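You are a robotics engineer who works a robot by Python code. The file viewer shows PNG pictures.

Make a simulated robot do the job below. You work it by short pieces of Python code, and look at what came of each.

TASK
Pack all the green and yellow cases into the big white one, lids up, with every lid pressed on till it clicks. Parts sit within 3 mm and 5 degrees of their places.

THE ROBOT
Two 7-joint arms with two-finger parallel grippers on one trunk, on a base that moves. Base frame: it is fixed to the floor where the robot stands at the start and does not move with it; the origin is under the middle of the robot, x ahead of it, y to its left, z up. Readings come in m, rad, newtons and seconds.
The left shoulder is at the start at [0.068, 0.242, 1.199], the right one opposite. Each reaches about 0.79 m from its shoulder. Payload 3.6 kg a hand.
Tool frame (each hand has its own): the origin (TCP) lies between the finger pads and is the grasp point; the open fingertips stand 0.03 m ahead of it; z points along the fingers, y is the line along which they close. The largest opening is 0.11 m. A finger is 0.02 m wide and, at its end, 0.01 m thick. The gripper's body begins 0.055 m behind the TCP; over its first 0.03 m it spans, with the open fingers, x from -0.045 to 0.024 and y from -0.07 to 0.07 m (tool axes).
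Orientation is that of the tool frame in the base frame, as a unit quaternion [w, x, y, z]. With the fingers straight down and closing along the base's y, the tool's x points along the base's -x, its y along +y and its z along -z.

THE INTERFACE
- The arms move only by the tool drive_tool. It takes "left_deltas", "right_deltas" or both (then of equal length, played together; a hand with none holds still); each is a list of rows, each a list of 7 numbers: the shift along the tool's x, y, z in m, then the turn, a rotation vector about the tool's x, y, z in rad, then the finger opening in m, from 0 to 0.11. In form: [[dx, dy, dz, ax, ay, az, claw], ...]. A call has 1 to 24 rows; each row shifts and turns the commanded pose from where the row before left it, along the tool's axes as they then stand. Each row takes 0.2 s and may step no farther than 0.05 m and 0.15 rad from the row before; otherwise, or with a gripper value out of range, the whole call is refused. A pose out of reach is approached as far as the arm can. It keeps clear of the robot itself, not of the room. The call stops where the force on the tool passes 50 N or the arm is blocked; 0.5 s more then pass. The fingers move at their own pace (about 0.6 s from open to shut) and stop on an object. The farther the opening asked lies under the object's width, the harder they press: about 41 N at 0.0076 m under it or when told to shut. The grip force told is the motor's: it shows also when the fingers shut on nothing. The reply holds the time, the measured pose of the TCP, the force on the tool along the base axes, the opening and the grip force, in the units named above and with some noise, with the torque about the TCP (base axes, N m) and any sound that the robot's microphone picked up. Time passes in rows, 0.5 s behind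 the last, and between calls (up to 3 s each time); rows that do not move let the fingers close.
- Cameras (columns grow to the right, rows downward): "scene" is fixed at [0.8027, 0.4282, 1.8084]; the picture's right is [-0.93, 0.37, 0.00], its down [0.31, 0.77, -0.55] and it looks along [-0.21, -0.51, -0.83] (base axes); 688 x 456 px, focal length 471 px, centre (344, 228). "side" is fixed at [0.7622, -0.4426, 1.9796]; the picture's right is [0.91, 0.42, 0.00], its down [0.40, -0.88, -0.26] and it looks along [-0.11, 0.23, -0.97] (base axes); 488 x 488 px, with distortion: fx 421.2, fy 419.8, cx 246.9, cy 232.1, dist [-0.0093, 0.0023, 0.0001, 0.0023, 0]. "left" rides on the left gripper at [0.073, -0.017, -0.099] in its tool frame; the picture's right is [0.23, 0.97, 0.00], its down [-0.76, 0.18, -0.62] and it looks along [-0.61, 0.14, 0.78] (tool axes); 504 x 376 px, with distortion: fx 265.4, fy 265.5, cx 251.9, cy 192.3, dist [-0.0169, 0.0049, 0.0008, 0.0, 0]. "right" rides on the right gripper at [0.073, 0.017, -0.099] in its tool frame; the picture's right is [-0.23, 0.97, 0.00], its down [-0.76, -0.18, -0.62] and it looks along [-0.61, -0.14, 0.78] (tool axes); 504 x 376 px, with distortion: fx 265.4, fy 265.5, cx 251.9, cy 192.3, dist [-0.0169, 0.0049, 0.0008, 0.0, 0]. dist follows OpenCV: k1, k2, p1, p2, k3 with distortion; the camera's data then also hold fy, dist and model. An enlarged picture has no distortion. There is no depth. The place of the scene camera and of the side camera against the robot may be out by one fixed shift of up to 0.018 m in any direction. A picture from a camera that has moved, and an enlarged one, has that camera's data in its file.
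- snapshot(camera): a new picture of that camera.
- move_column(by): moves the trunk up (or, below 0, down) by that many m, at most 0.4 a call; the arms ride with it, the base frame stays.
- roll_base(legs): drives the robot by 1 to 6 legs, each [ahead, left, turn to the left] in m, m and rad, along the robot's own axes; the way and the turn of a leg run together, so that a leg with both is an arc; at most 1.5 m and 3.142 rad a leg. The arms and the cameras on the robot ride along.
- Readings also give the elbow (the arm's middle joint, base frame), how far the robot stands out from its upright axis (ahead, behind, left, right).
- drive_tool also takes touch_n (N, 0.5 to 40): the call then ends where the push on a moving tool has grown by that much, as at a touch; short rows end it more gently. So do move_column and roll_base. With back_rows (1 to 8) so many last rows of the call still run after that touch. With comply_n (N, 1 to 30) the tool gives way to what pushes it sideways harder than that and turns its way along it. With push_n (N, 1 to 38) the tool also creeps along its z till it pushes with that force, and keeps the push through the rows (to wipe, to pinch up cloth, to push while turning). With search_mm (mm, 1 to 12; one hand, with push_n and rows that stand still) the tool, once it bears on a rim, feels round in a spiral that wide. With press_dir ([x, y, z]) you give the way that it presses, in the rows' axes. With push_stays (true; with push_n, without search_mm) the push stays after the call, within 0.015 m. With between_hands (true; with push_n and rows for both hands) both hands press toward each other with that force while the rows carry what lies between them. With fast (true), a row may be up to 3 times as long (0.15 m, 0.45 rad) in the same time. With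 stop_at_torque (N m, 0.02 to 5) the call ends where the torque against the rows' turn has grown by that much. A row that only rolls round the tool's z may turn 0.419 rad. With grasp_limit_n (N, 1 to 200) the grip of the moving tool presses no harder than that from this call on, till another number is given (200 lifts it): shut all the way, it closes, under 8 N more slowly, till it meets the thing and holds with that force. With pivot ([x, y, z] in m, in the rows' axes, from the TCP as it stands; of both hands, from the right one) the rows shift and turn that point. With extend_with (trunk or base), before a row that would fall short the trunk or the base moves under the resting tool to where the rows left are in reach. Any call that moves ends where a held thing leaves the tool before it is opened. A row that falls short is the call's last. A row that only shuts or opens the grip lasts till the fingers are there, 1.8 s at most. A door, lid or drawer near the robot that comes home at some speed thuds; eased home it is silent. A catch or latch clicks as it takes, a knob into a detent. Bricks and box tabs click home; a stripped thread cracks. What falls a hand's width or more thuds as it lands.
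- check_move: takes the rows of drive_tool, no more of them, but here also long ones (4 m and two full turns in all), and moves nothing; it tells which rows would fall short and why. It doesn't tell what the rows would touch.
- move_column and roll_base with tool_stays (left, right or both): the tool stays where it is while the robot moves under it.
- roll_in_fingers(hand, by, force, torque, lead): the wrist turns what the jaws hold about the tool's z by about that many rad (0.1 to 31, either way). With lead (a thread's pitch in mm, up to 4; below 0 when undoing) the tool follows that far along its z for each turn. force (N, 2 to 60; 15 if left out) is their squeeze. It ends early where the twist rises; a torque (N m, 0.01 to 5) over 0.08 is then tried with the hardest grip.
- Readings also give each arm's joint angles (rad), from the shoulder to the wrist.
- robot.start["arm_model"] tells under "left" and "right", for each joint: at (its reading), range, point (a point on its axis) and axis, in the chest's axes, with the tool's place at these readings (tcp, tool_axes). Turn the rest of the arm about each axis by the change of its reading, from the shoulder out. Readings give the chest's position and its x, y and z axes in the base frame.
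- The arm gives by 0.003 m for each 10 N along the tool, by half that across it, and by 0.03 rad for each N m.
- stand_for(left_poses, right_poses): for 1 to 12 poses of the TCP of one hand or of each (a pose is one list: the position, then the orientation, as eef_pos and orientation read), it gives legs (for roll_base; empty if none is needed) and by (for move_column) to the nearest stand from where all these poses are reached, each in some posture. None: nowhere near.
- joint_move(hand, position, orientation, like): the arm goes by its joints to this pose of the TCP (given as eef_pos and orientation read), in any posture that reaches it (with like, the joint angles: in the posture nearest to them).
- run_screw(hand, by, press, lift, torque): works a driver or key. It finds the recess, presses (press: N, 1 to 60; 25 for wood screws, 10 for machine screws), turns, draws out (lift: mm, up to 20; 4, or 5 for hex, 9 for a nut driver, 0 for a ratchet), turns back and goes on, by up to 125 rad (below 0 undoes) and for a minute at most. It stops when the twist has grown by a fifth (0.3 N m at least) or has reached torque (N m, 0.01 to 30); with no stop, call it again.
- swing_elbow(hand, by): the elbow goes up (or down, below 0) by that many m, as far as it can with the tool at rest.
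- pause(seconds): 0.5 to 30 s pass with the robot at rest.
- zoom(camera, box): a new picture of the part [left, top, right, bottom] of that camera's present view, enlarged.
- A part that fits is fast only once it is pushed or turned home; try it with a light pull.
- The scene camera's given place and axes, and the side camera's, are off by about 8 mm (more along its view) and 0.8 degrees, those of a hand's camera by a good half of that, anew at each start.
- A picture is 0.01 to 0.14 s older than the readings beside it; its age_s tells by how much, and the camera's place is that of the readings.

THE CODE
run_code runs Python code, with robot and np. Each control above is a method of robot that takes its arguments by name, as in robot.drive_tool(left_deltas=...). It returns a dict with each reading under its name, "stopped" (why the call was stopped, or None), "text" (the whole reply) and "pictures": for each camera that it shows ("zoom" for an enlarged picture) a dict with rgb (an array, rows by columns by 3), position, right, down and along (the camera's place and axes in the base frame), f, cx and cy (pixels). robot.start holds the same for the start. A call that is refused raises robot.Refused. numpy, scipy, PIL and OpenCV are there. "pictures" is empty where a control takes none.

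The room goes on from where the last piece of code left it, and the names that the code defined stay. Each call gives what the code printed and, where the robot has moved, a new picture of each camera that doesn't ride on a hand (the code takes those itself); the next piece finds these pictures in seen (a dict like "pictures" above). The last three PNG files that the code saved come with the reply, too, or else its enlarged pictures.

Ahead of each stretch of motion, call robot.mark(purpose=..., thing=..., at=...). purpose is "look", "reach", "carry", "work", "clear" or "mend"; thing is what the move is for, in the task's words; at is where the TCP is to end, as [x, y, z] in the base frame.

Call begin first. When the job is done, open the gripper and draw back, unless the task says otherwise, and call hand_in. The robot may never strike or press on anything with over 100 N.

Request:
begin()

```text
The code runs in /workdir/runs/start0.
t: 0.0
left_eef_pos: [0.3395, 0.0823, 1.2121]
left_orientation: [0.001, -0.002, 1.0, -0.001]
left_contact_force: [1.0, -0.1, 0.6]
left_wrist_torque: [0.0, -0.02, -0.02]
left_opening: 0.1099
left_finger_force: 0.0
left_joint angles: [2.389, 0.508, -1.613, 2.002, 2.861, -1.934, 2.117]
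left_elbow: [0.2915, 0.3682, 1.3783]
right_eef_pos: [0.4022, -0.2525, 1.1528]
right_orientation: [0.0, 0.0, 1.0, 0.0]
right_contact_force: [0.0, 0.1, -0.7]
right_wrist_torque: [0.01, 0.01, -0.01]
right_opening: 0.1099
right_finger_force: 0.1
right_joint angles: [2.128, 0.993, -1.587, 2.044, -1.984, 2.201, -2.836]
right_elbow: [0.2446, -0.4863, 1.2797]
trunk travel left (down, up): [-0.315, 0.448]
robot x, y, heading: [0.0028, -0.0016, -0.0]
stands out: [0.458, 0.27, 0.426, 0.551]
chest position: [0.0492, 0.0007, 1.2015]
chest axes: [[0.9908, 0.0, -0.1351], [0.0, 1.0, 0.0001], [0.1351, -0.0001, 0.9908]]
at 0 s; pictures: scene, side
```

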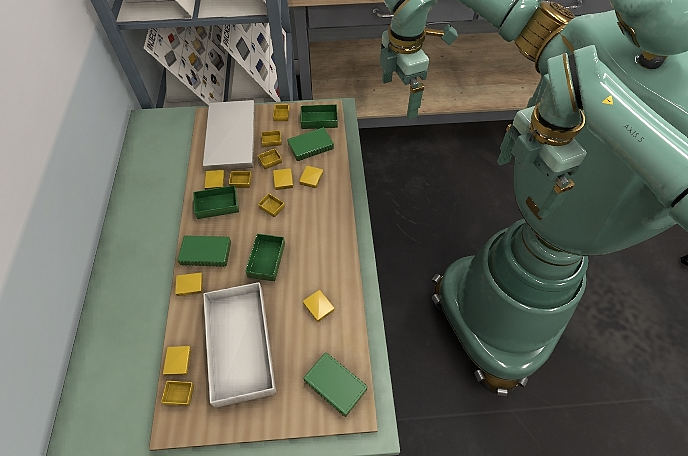

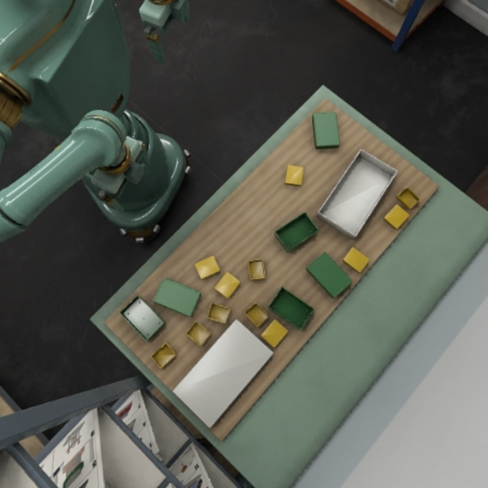

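```python
import pickle, os, cv2
from PIL import Image
print(robot.start.keys())
print(robot.start['arm_model'])
for k,v in robot.start['pictures'].items():
    print(k,{a:b for a,b in v.items() if a!='rgb'})
def save(p,name):
    Image.fromarray(np.asarray(p['rgb']).astype(np.uint8)).save(name)
Z={}
for i,box in enumerate([[180,90,360,230],[160,180,340,320],[150,270,380,440]]):
    r=robot.zoom(camera='scene',box=box)
    p=r['pictures']['zoom']; Z['s%d'%i]=p
    print({a:b for a,b in p.items() if a!='rgb'}, p['rgb'].shape)
    save(p,'z%d.png'%i)
```

```text
dict_keys(['stopped', 'text', 't', 'left_eef_pos', 'left_orientation', 'left_contact_force', 'left_wrist_torque', 'left_opening', 'left_finger_force', 'left_joint angles', 'left_elbow', 'right_eef_pos', 'right_orientation', 'right_contact_force', 'right_wrist_torque', 'right_opening', 'right_finger_force', 'right_joint angles', 'right_elbow', 'trunk travel left (down, up)', 'robot x, y, heading', 'stands out', 'chest position', 'chest axes', 'pictures', 'arm_model'])
{'left': {'at': [2.38901, 0.50772, -1.61338, 2.00242, 2.8599, -1.93417, 2.11674], 'range': [[-1.15192, 2.96706], [-0.40143, 2.56563], [-2.56563, 2.56563], [0.03491, 2.51327], [-2.86234, 2.86234], [-2.86234, 2.86234], [-3.00197, 3.00197]], 'point': [[0.0194, 0.1738, 0.0002], [0.0194, 0.2418, 0.0002], [0.0753, 0.2873, 0.0599], [0.2162, 0.3681, 0.2088], [0.2438, 0.2785, 0.2323], [0.2595, 0.0834, 0.238], [0.267, 0.0833, 0.1835]], 'axis': [[0.0, -1.0, 0.0001], [-0.7303, 0.0001, 0.6831], [-0.5969, -0.4863, -0.6381], [0.7155, 0.0371, -0.6976], [-0.0799, 0.9964, -0.029], [-0.8022, 0.4491, 0.3935], [-0.1368, 0.0015, 0.9906]], 'slides': [False, False, False, False, False, False, False], 'tcp': [0.2855, 0.0831, 0.0498], 'tool_axes': [[-0.9906, -0.0017, -0.1368],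 [-0.0014, 1.0, -0.0017], [0.1368, -0.0015, -0.9906]]}, 'right': {'at': [2.12756, 0.99362, -1.58668, 2.04308, -1.98479, 2.20034, -2.83616], 'range': [[-1.15192, 2.96706], [-0.40143, 2.56563], [-2.56563, 2.56563], [0.03491, 2.51327], [-2.86234, 2.86234], [-2.86234, 2.86234], [-3.00197, 3.00197]], 'point': [[0.0194, -0.1736, 0.0002], [0.0194, -0.2416, 0.0002], [0.0627, -0.32, 0.0272], [0.1848, -0.4872, 0.1028], [0.2461, -0.4218, 0.1392], [0.3303, -0.252, 0.1884], [0.3377, -0.252, 0.1339]], 'axis': [[0.0, -1.0, 0.0001], [0.5289, -0.0001, -0.8487], [0.463, -0.838, 0.2886], [-0.5176, 0.0087, 0.8556], [0.4302, 0.867, 0.2514], [-0.1909, 0.8256, -0.531], [0.135, -0.0003, -0.9909]], 'slides': [False, False, False, False, False, False, False], 'tcp': [0.3559, -0.252, 0.0001], 'tool_axes': [[-0.9909, -0.0005, -0.135], [-0.0005, 1.0, -0.0004], [0.135, -0.0003, -0.9909]]}}
scene {'position': array([0.8027, 0.4282, 1.8084]), 'right': array([-0.9272,  0.3746,  0.    ]), 'down': array([ 0.3119,  0.7721, -0.5538]), 'along': array([-0.2074, -0.5134, -0.8327]), 'f': 470.7, 'cx': 344.0, 'cy': 228.0, 'age_s': 0.022}
right {'position': array([ 0.3297, -0.2356,  1.2516]), 'right': array([2.273e-01, 9.739e-01, 2.000e-04]), 'down': array([ 0.7616, -0.1779,  0.6231]), 'along': array([ 0.6069, -0.1415, -0.7821]), 'f': 265.4, 'cx': 251.9, 'cy': 192.3, 'fy': 265.5, 'dist': array([-0.0169,  0.0049,  0.0008,  0.    ,  0.    ]), 'model': 'radial', 'age_s': 0.027}
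left {'position': array([0.2655, 0.067 , 1.3109]), 'right': array([-0.2292,  0.9734, -0.0018]), 'down': array([0.7603, 0.1801, 0.6242]), 'along': array([ 0.6078,  0.1417, -0.7813]), 'f': 265.4, 'cx': 251.9, 'cy': 192.3, 'fy': 265.5, 'dist': array([-0.0169,  0.0049,  0.0008,  0.    ,  0.    ]), 'model': 'radial', 'age_s': 0.024}
side {'position': array([ 0.7622, -0.4426,  1.9796]), 'right': array([0.9086, 0.4177, 0.    ]), 'down': array([ 0.4039, -0.8786, -0.255 ]), 'along': array([-0.1065,  0.2317, -0.9669]), 'f': 421.2, 'cx': 246.9, 'cy': 232.1, 'fy': 419.8, 'dist': array([-0.0093,  0.0023,  0.0001,  0.0023,  0.    ]), 'model': 'radial', 'age_s': 0.038}
{'position': array([0.8027, 0.4282, 1.8084]), 'right': array([-0.9272,  0.3746,  0.    ]), 'down': array([ 0.3119,  0.7721, -0.5538]), 'along': array([-0.2074, -0.5134, -0.8327]), 'f': 1533.2, 'cx': 585.0, 'cy': 449.5, 'age_s': 0.022} (456, 688, 3)
{'position': array([0.8027, 0.4282, 1.8084]), 'right': array([-0.9272,  0.3746,  0.    ]), 'down': array([ 0.3119,  0.7721, -0.5538]), 'along': array([-0.2074, -0.5134, -0.8327]), 'f': 1533.2, 'cx': 650.2, 'cy': 156.3, 'age_s': 0.022} (456, 688, 3)
{'position': array([0.8027, 0.4282, 1.8084]), 'right': array([-0.9272,  0.3746,  0.    ]), 'down': array([ 0.3119,  0.7721, -0.5538]), 'along': array([-0.2074, -0.5134, -0.8327]), 'f': 1262.6, 'cx': 555.9, 'cy': -112.7, 'age_s': 0.022} (456, 688, 3)
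at 0 s; pictures: z0.png, z1.png, z2.png
```

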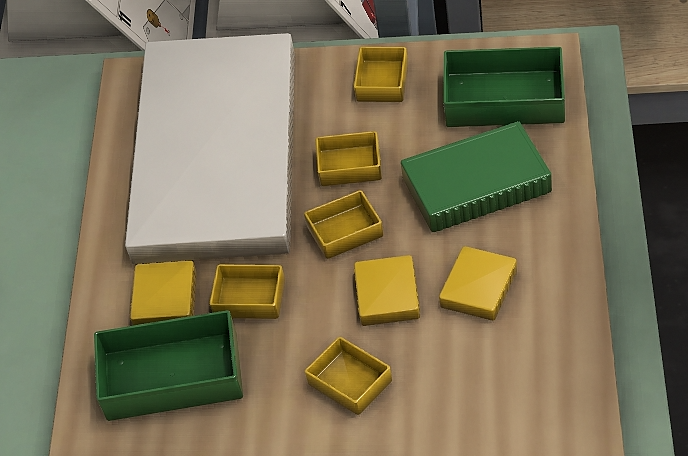

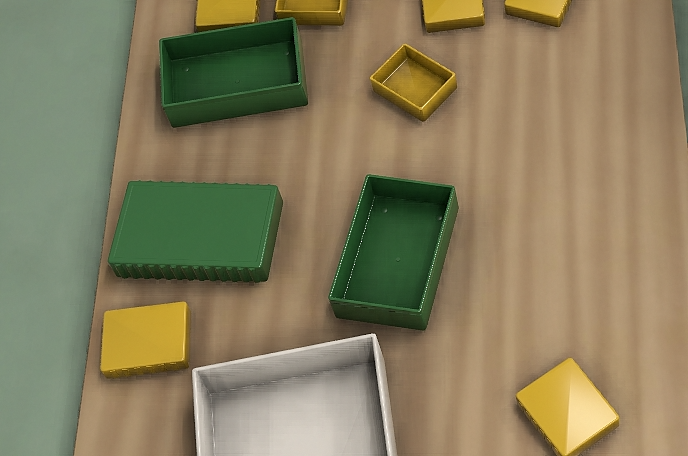

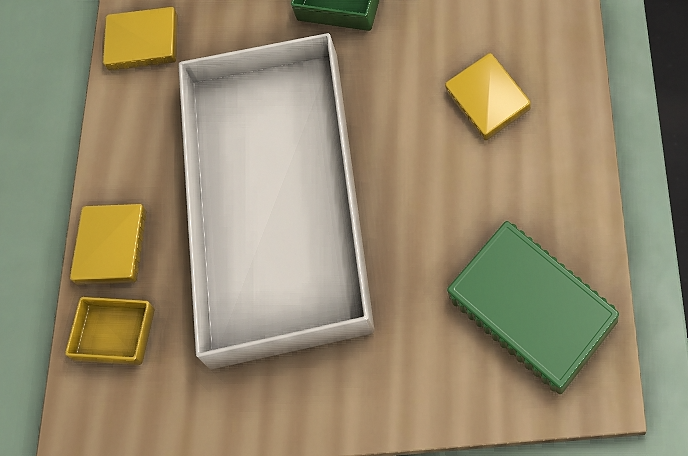

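```python
for i,box in enumerate([[100,240,290,430],[230,170,400,340],[280,95,440,255]]):
    r=robot.zoom(camera='side',box=box)
    p=r['pictures']['zoom']; Z['d%d'%i]=p
    print({a:b for a,b in p.items() if a!='rgb'}, p['rgb'].shape)
    save(p,'z%d.png'%i)
```

```text
{'position': array([ 0.7622, -0.4426,  1.9796]), 'right': array([0.9086, 0.4177, 0.    ]), 'down': array([ 0.4039, -0.8786, -0.255 ]), 'along': array([-0.1065,  0.2317, -0.9669]), 'f': 1073.5, 'cx': 377.5, 'cy': -20.3, 'age_s': 0.038} (488, 488, 3)
{'position': array([ 0.7622, -0.4426,  1.9796]), 'right': array([0.9086, 0.4177, 0.    ]), 'down': array([ 0.4039, -0.8786, -0.255 ]), 'along': array([-0.1065,  0.2317, -0.9669]), 'f': 1204.5, 'cx': 49.6, 'cy': 178.0, 'age_s': 0.038} (488, 488, 3)
{'position': array([ 0.7622, -0.4426,  1.9796]), 'right': array([0.9086, 0.4177, 0.    ]), 'down': array([ 0.4039, -0.8786, -0.255 ]), 'along': array([-0.1065,  0.2317, -0.9669]), 'f': 1280.0, 'cx': -99.4, 'cy': 418.2, 'age_s': 0.038} (488, 488, 3)
at 0 s; pictures: z0.png, z1.png, z2.png
```

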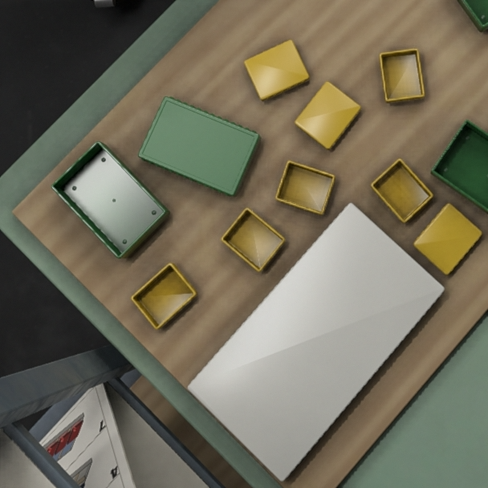

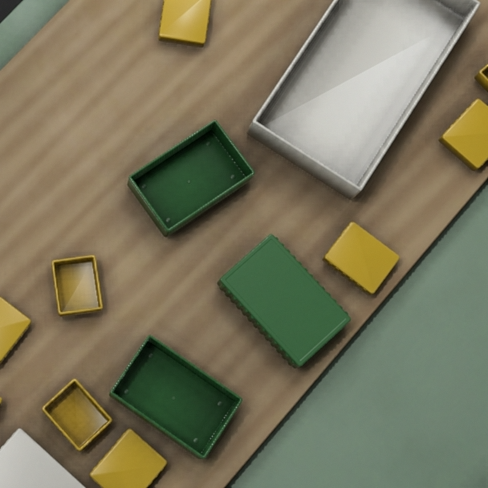

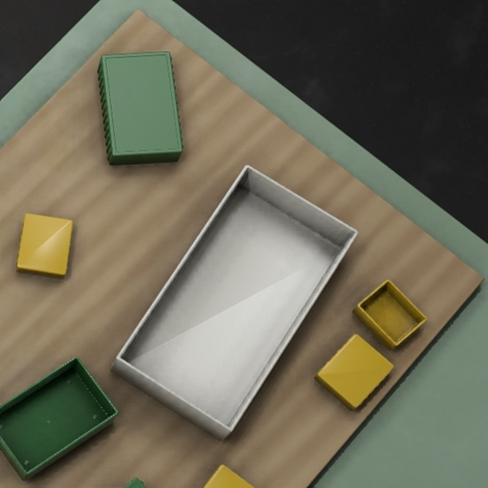

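```python
def ray(p,u,v):
    if 'dist' in p and p.get('dist') is not None:
        K=np.array([[p['f'],0,p['cx']],[0,p.get('fy',p['f']),p['cy']],[0,0,1.]])
        xy=cv2.undistortPoints(np.array([[[u,v]]],float),K,np.array(p['dist'],float))[0,0]
    else:
        xy=[(u-p['cx'])/p['f'],(v-p['cy'])/p.get('fy',p['f'])]
    d=xy[0]*np.array(p['right'])+xy[1]*np.array(p['down'])+np.array(p['along'])
    return np.array(p['position'],float),d/np.linalg.norm(d)
def tri(obs):
    A=np.zeros((3,3));b=np.zeros(3);rs=[]
    for p,u,v in obs:
        o,d=ray(p,u,v);M=np.eye(3)-np.outer(d,d);A+=M;b+=M@o;rs.append((o,M))
    X=np.linalg.solve(A,b)
    return X,[np.linalg.norm(M@(X-o)) for o,M in rs]
def onz(p,u,v,z):
    o,d=ray(p,u,v);return o+d*(z-o[2])/d[2]
np.set_printoptions(precision=4,suppress=True,linewidth=160)
pairs={
'wb1':[('s2',180,62),('d2',229,428)],
'wb2':[('s2',331,34),('d2',117,357)],
'wb3':[('s2',369,318),('d2',247,166)],
'wb4':[('s2',196,356),('d2',357,232)],
'board':[('s2',646,433),('d2',139,10)],
'board2':[('s0',579,33),('d0',13,211)],
'gl1':[('s2',507,221),('d2',110,154)],
'gl2':[('s2',620,312),('d2',102,54)],
'gl3':[('s2',562,386),('d2',172,51)],
'gl4':[('s2',448,289),('d2',183,151)],
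'gb1':[('s1',367,175),('d1',167,229)],
'gb2':[('s1',456,186),('d1',128,180)],
'gb3':[('s1',425,313),('d1',216,122)],
'gb4':[('s1',329,299),('d1',254,171)],
'wl1':[('s0',146,42),('d0',285,481)],
'wl2':[('s0',291,33),('d0',188,386)],
'wl3':[('s0',287,238),('d0',351,203)],
'wl4':[('s0',126,246),('d0',444,289)],
'yl1':[('s2',490,53),('d2',66,272)],
'yl2':[('s2',531,103),('d2',17,267)],
'yl3':[('s2',485,135),('d2',23,212)],
'yl4':[('s2',446,85),('d2',73,218)],
'yb1':[('s1',405,44),('d1',58,315)],
'yb2':[('s1',456,73),('d1',52,259)],
'yb3':[('s1',422,107),('d1',95,255)],
'yb4':[('s1',371,76),('d1',102,310)],
}
P={}
for k,o in pairs.items():
    X,e=tri([(Z[a],u,v) for a,u,v in o]);P[k]=X;print(k,X,np.round(e,4))
for n in ['wb','gl','gb','wl','yl','yb']:
    print(n,[round(np.linalg.norm(P[n+str(i+1)]-P[n+str((i+1)%4+1)]),4) for i in range(4)])
```

```text
wb1 [ 0.9082 -0.0786  0.9183] [0.0039 0.0039]
wb2 [ 0.7949 -0.0593  0.9166] [0.0018 0.0018]
wb3 [0.8332 0.1603 0.9123] [0.0013 0.0013]
wb4 [0.9479 0.1408 0.9132] [0.0036 0.0036]
board [0.6805 0.2947 0.8722] [0.001 0.001]
board2 [ 0.4129 -0.5488  0.8887] [0.0008 0.0008]
gl1 [0.7166 0.1269 0.8973] [0.0032 0.0032]
gl2 [0.6683 0.2188 0.8989] [0.0009 0.0009]
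gl3 [0.7261 0.2495 0.8989] [0.0001 0.0001]
gl4 [0.7751 0.1578 0.8981] [0.0015 0.0015]
gb1 [ 0.7647 -0.1853  0.9097] [0.0034 0.0034]
gb2 [ 0.7116 -0.1566  0.9048] [0.0012 0.0012]
gb3 [ 0.7626 -0.0703  0.9028] [0.0001 0.0001]
gb4 [ 0.8157 -0.1011  0.908 ] [0.0032 0.0032]
wl1 [ 0.7681 -0.654   0.91  ] [0.0021 0.0021]
wl2 [ 0.6499 -0.6182  0.9105] [0.0023 0.0023]
wl3 [ 0.7167 -0.4019  0.9021] [0.0019 0.0019]
wl4 [ 0.8338 -0.4381  0.9047] [0.0032 0.0032]
yl1 [ 0.704  -0.0005  0.9117] [0.0182 0.0182]
yl2 [0.6668 0.0171 0.8289] [0.0075 0.0075]
yl3 [0.6854 0.0484 0.8766] [0.024 0.024]
yl4 [0.7197 0.0303 0.9476] [0.0101 0.0101]
yb1 [ 0.7058 -0.2964  0.8971] [0.0026 0.0026]
yb2 [ 0.6796 -0.2528  0.9017] [0.0023 0.0023]
yb3 [ 0.7128 -0.2329  0.9014] [0.0015 0.0015]
yb4 [ 0.739  -0.2758  0.8988] [0.0015 0.0015]
wb [np.float64(0.1149), np.float64(0.2229), np.float64(0.1164), np.float64(0.2231)]
gl [np.float64(0.1038), np.float64(0.0655), np.float64(0.1039), np.float64(0.0661)]
gb [np.float64(0.0606), np.float64(0.1003), np.float64(0.0617), np.float64(0.0985)]
wl [np.float64(0.1235), np.float64(0.2265), np.float64(0.1226), np.float64(0.2258)]
yl [np.float64(0.0925), np.float64(0.06), np.float64(0.081), np.float64(0.0499)]
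yb [np.float64(0.0511), np.float64(0.0387), np.float64(0.0504), np.float64(0.0391)]
at 0 s; pictures: none, as the robot has not moved
```

```python
def zoomc(cam,cu,cv,k=6):
    W,H={'scene':(688,456),'side':(488,488),'left':(504,376),'right':(504,376)}[cam]
    w=W/k;h=H/k
    l=min(max(cu-w/2,0),W-w);t=min(max(cv-h/2,0),H-h)
    r=robot.zoom(camera=cam,box=[l,t,l+w,t+h])
    return r['pictures']['zoom']
def up(p,name,k=2):
    im=Image.fromarray(np.asarray(p['rgb']).astype(np.uint8));im.resize((im.width*k,im.height*k),Image.LANCZOS).save(name)
a=zoomc('scene',190,376);up(a,'z0.png');print(a['f'])
b=zoomc('scene',335,384);up(b,'z1.png')
c=zoomc('scene',245,255);up(c,'z2.png')
```

```text
2824.3
at 0 s; pictures: z0.png, z1.png, z2.png
```

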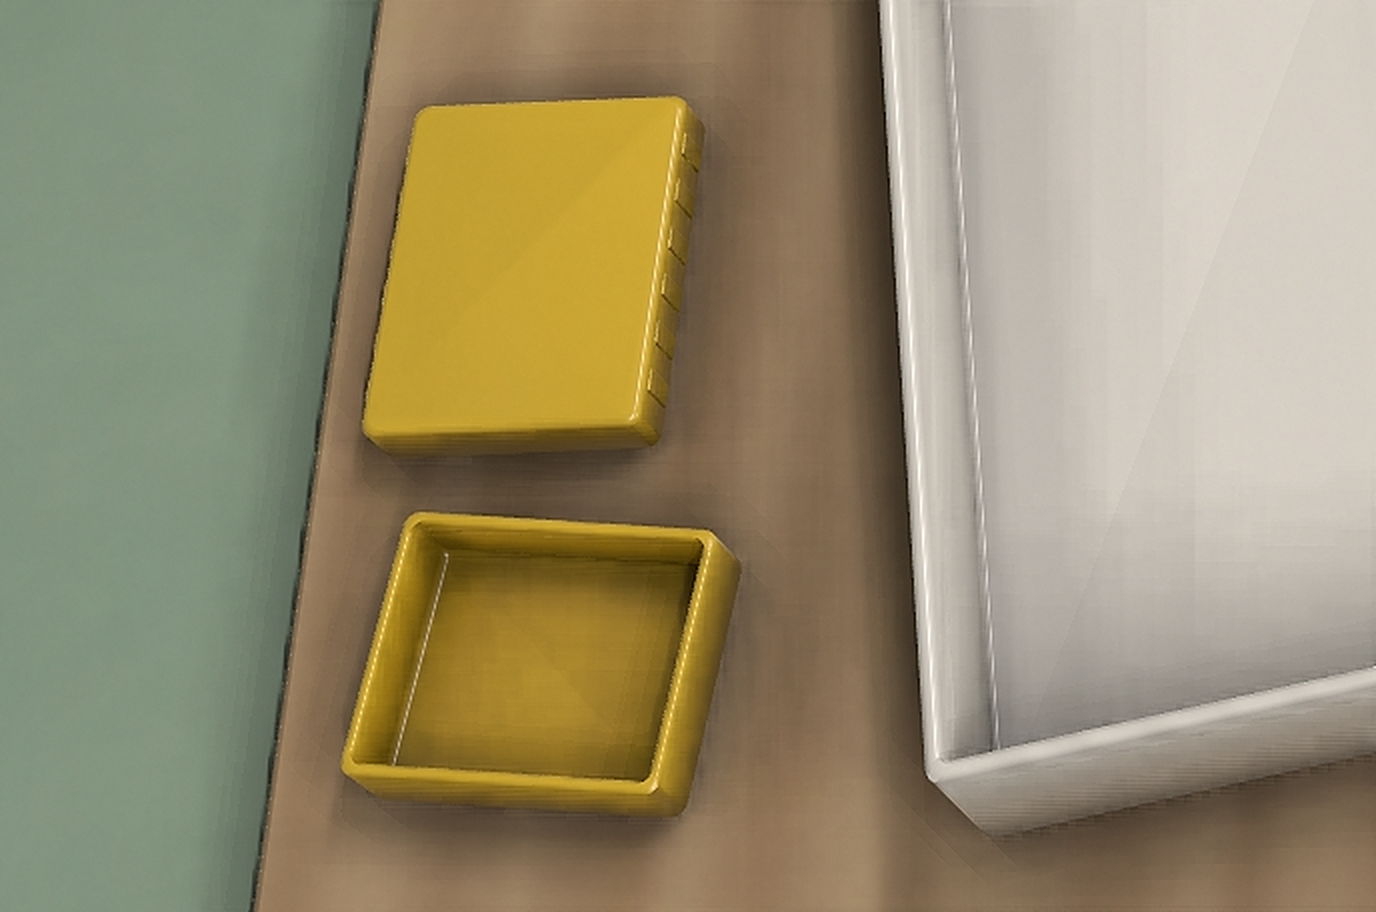

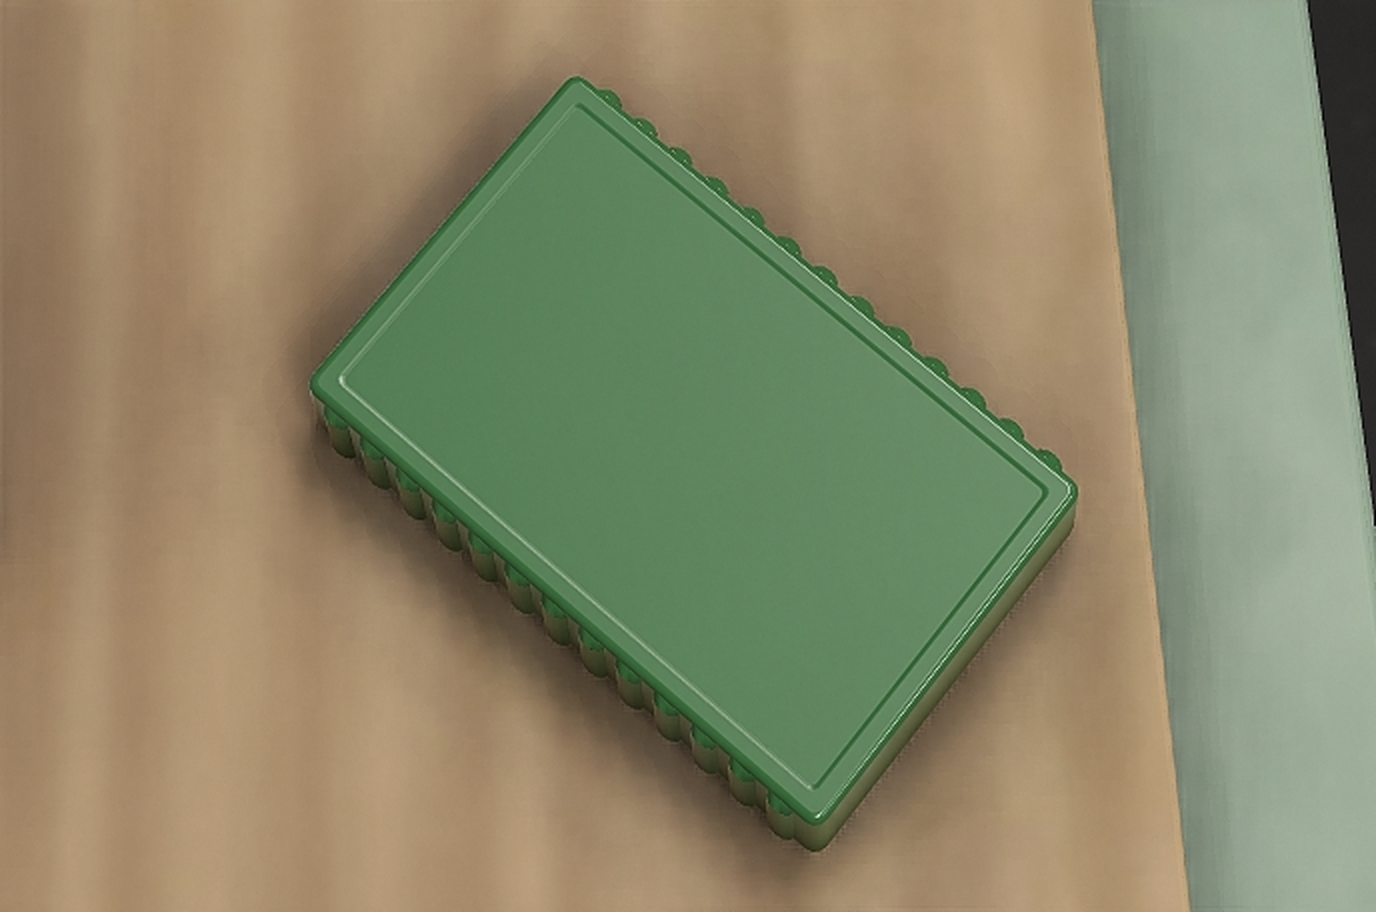

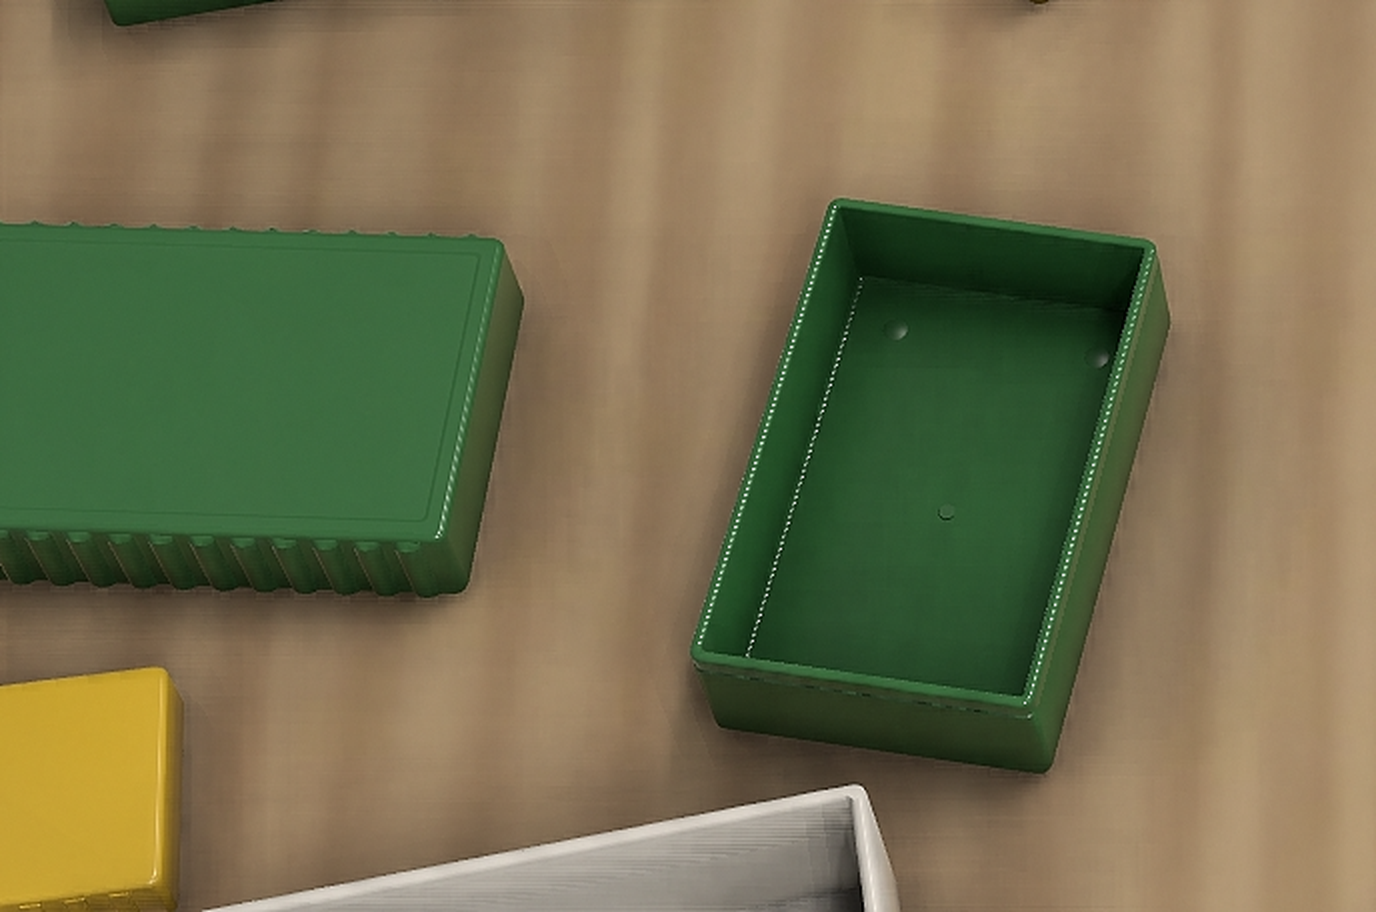

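```python
a=zoomc('scene',235,165);up(a,'z0.png')
b=zoomc('scene',305,135);up(b,'z1.png')
c=zoomc('scene',240,385);up(c,'z2.png')
```

```text
at 0 s; pictures: z0.png, z1.png, z2.png
```

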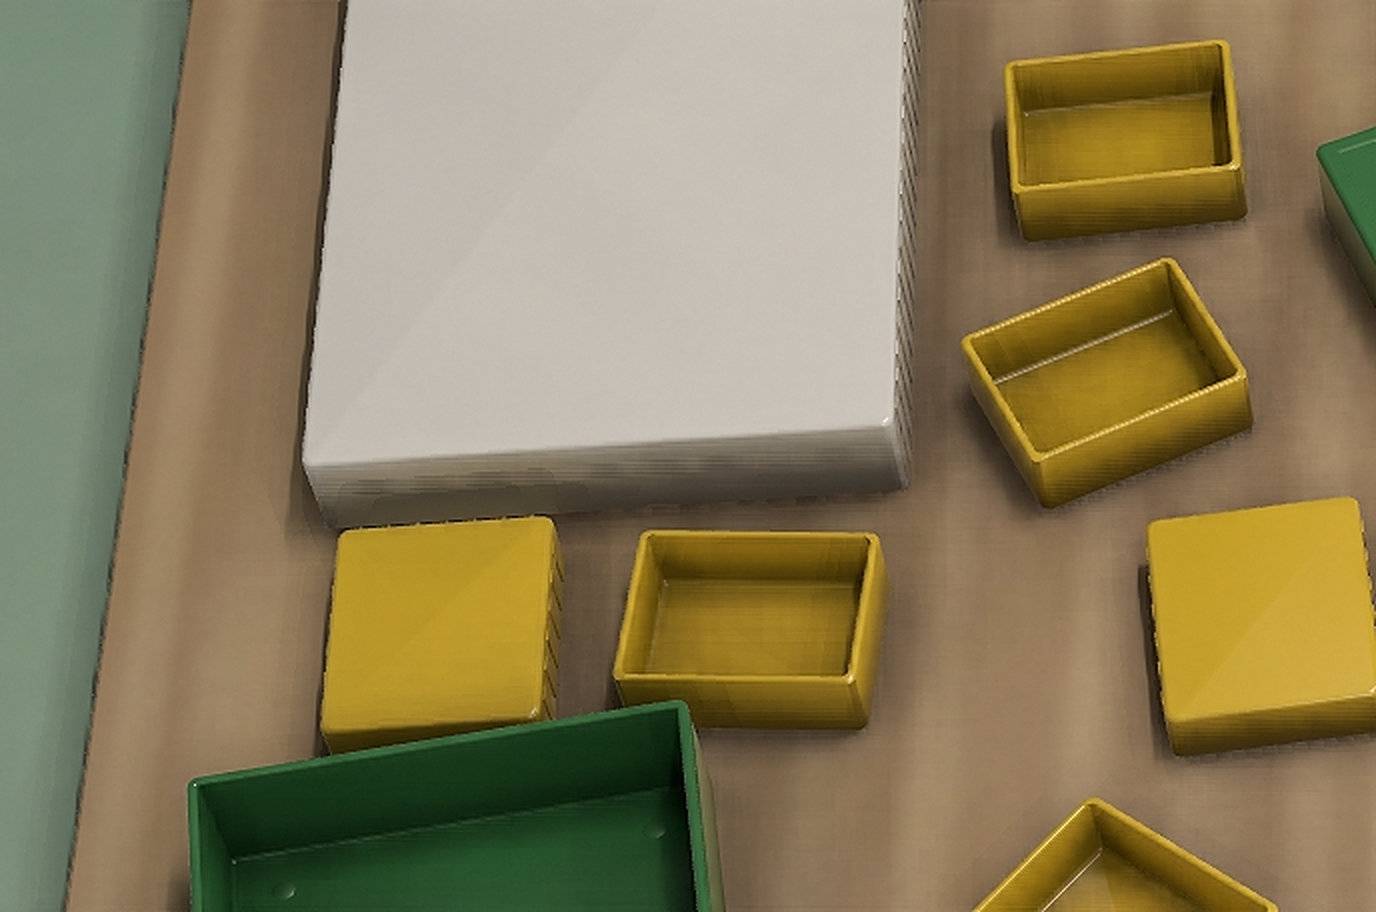

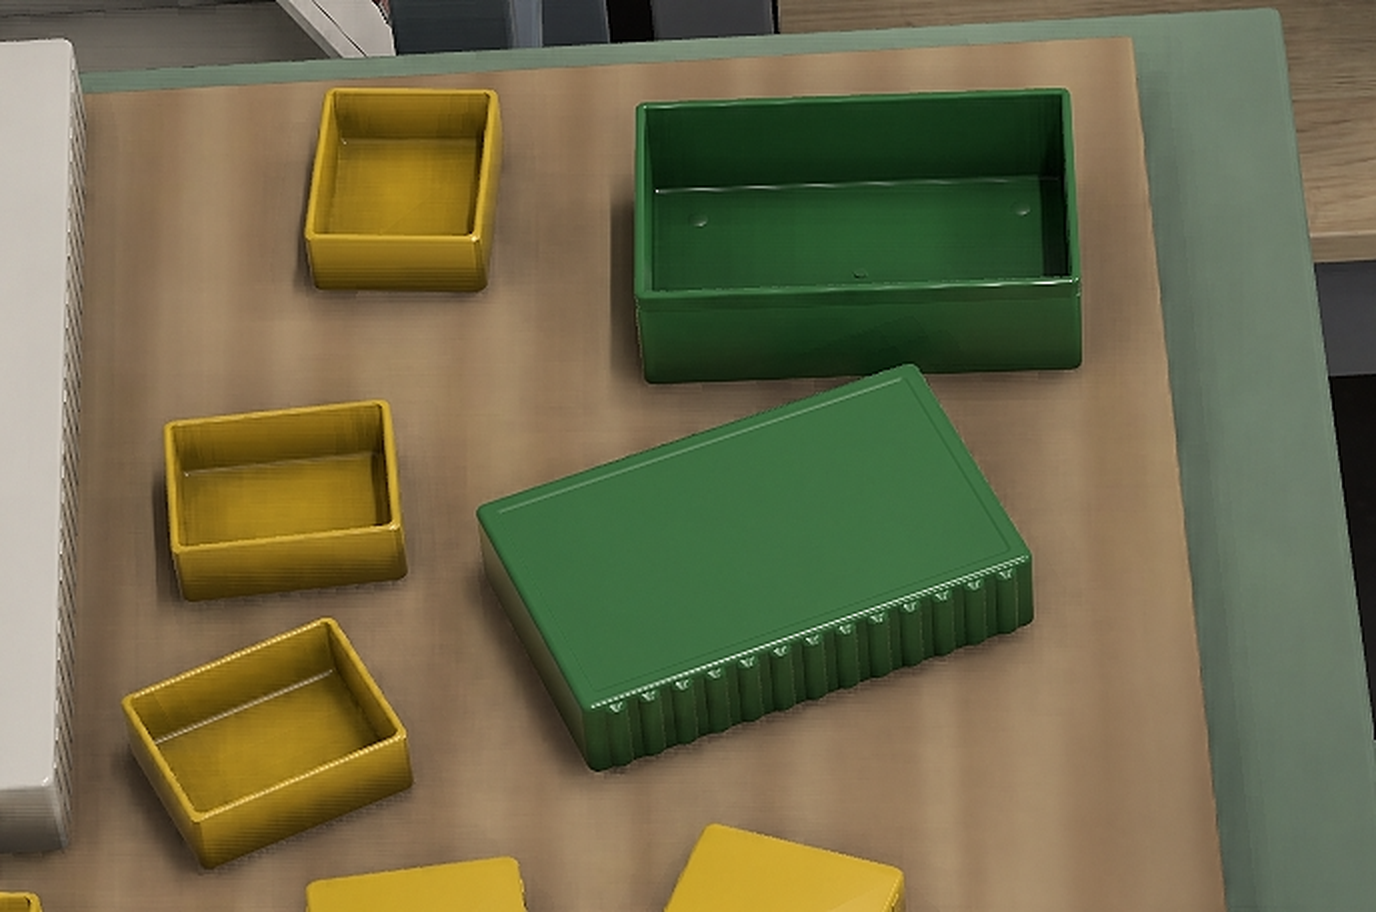

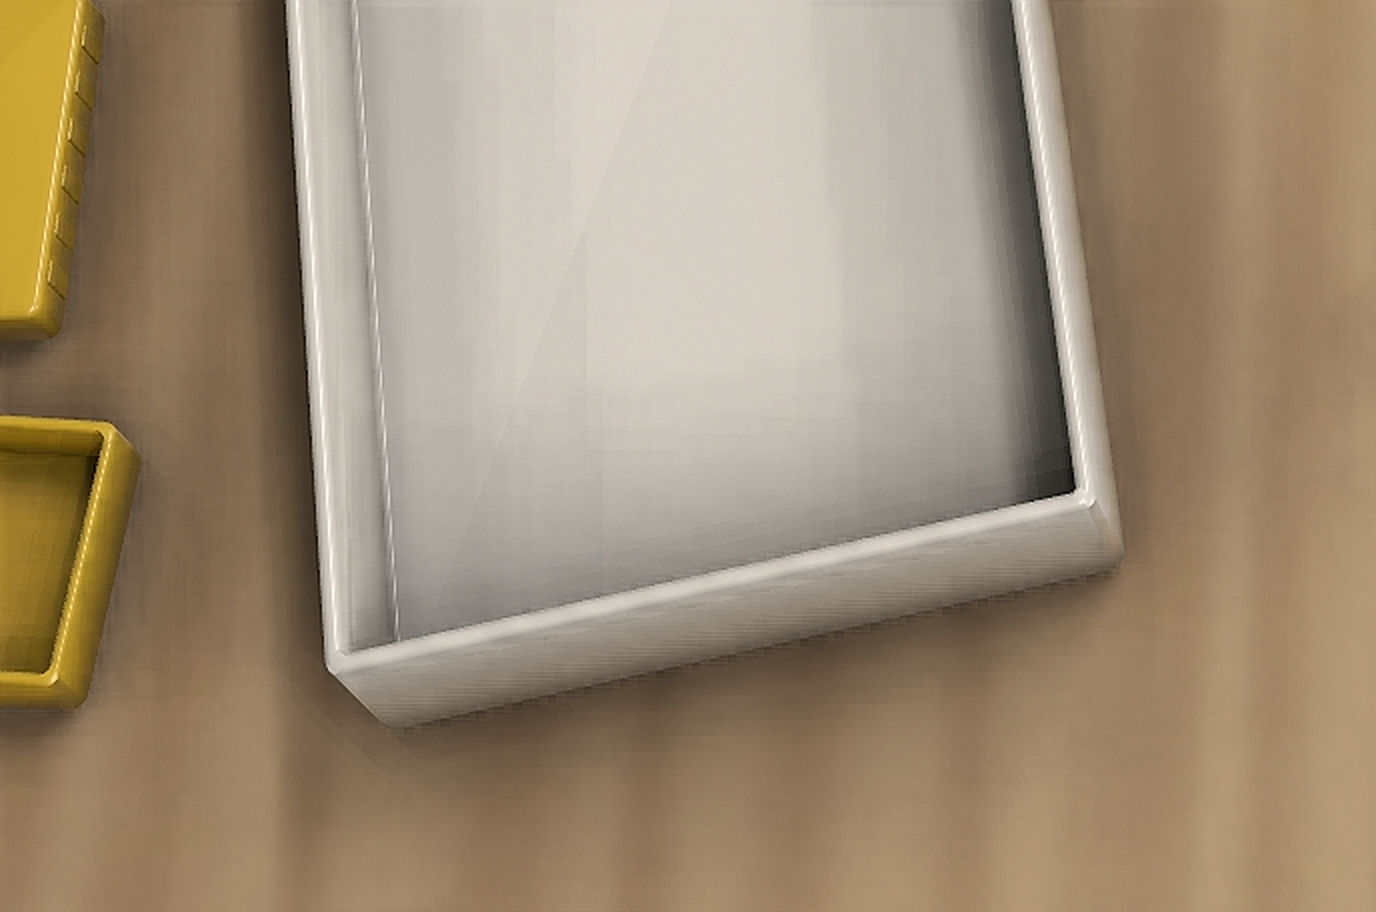

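```python
for i,c in enumerate(['left','right']):
    r=robot.snapshot(camera=c);p=r['pictures'][c];up(p,'z%d.png'%i)
print(r['text']); print(r.keys())
```

```text
taken
dict_keys(['stopped', 'text', 'taken', 'pictures'])
at 0 s; pictures: z0.png, z1.png
```

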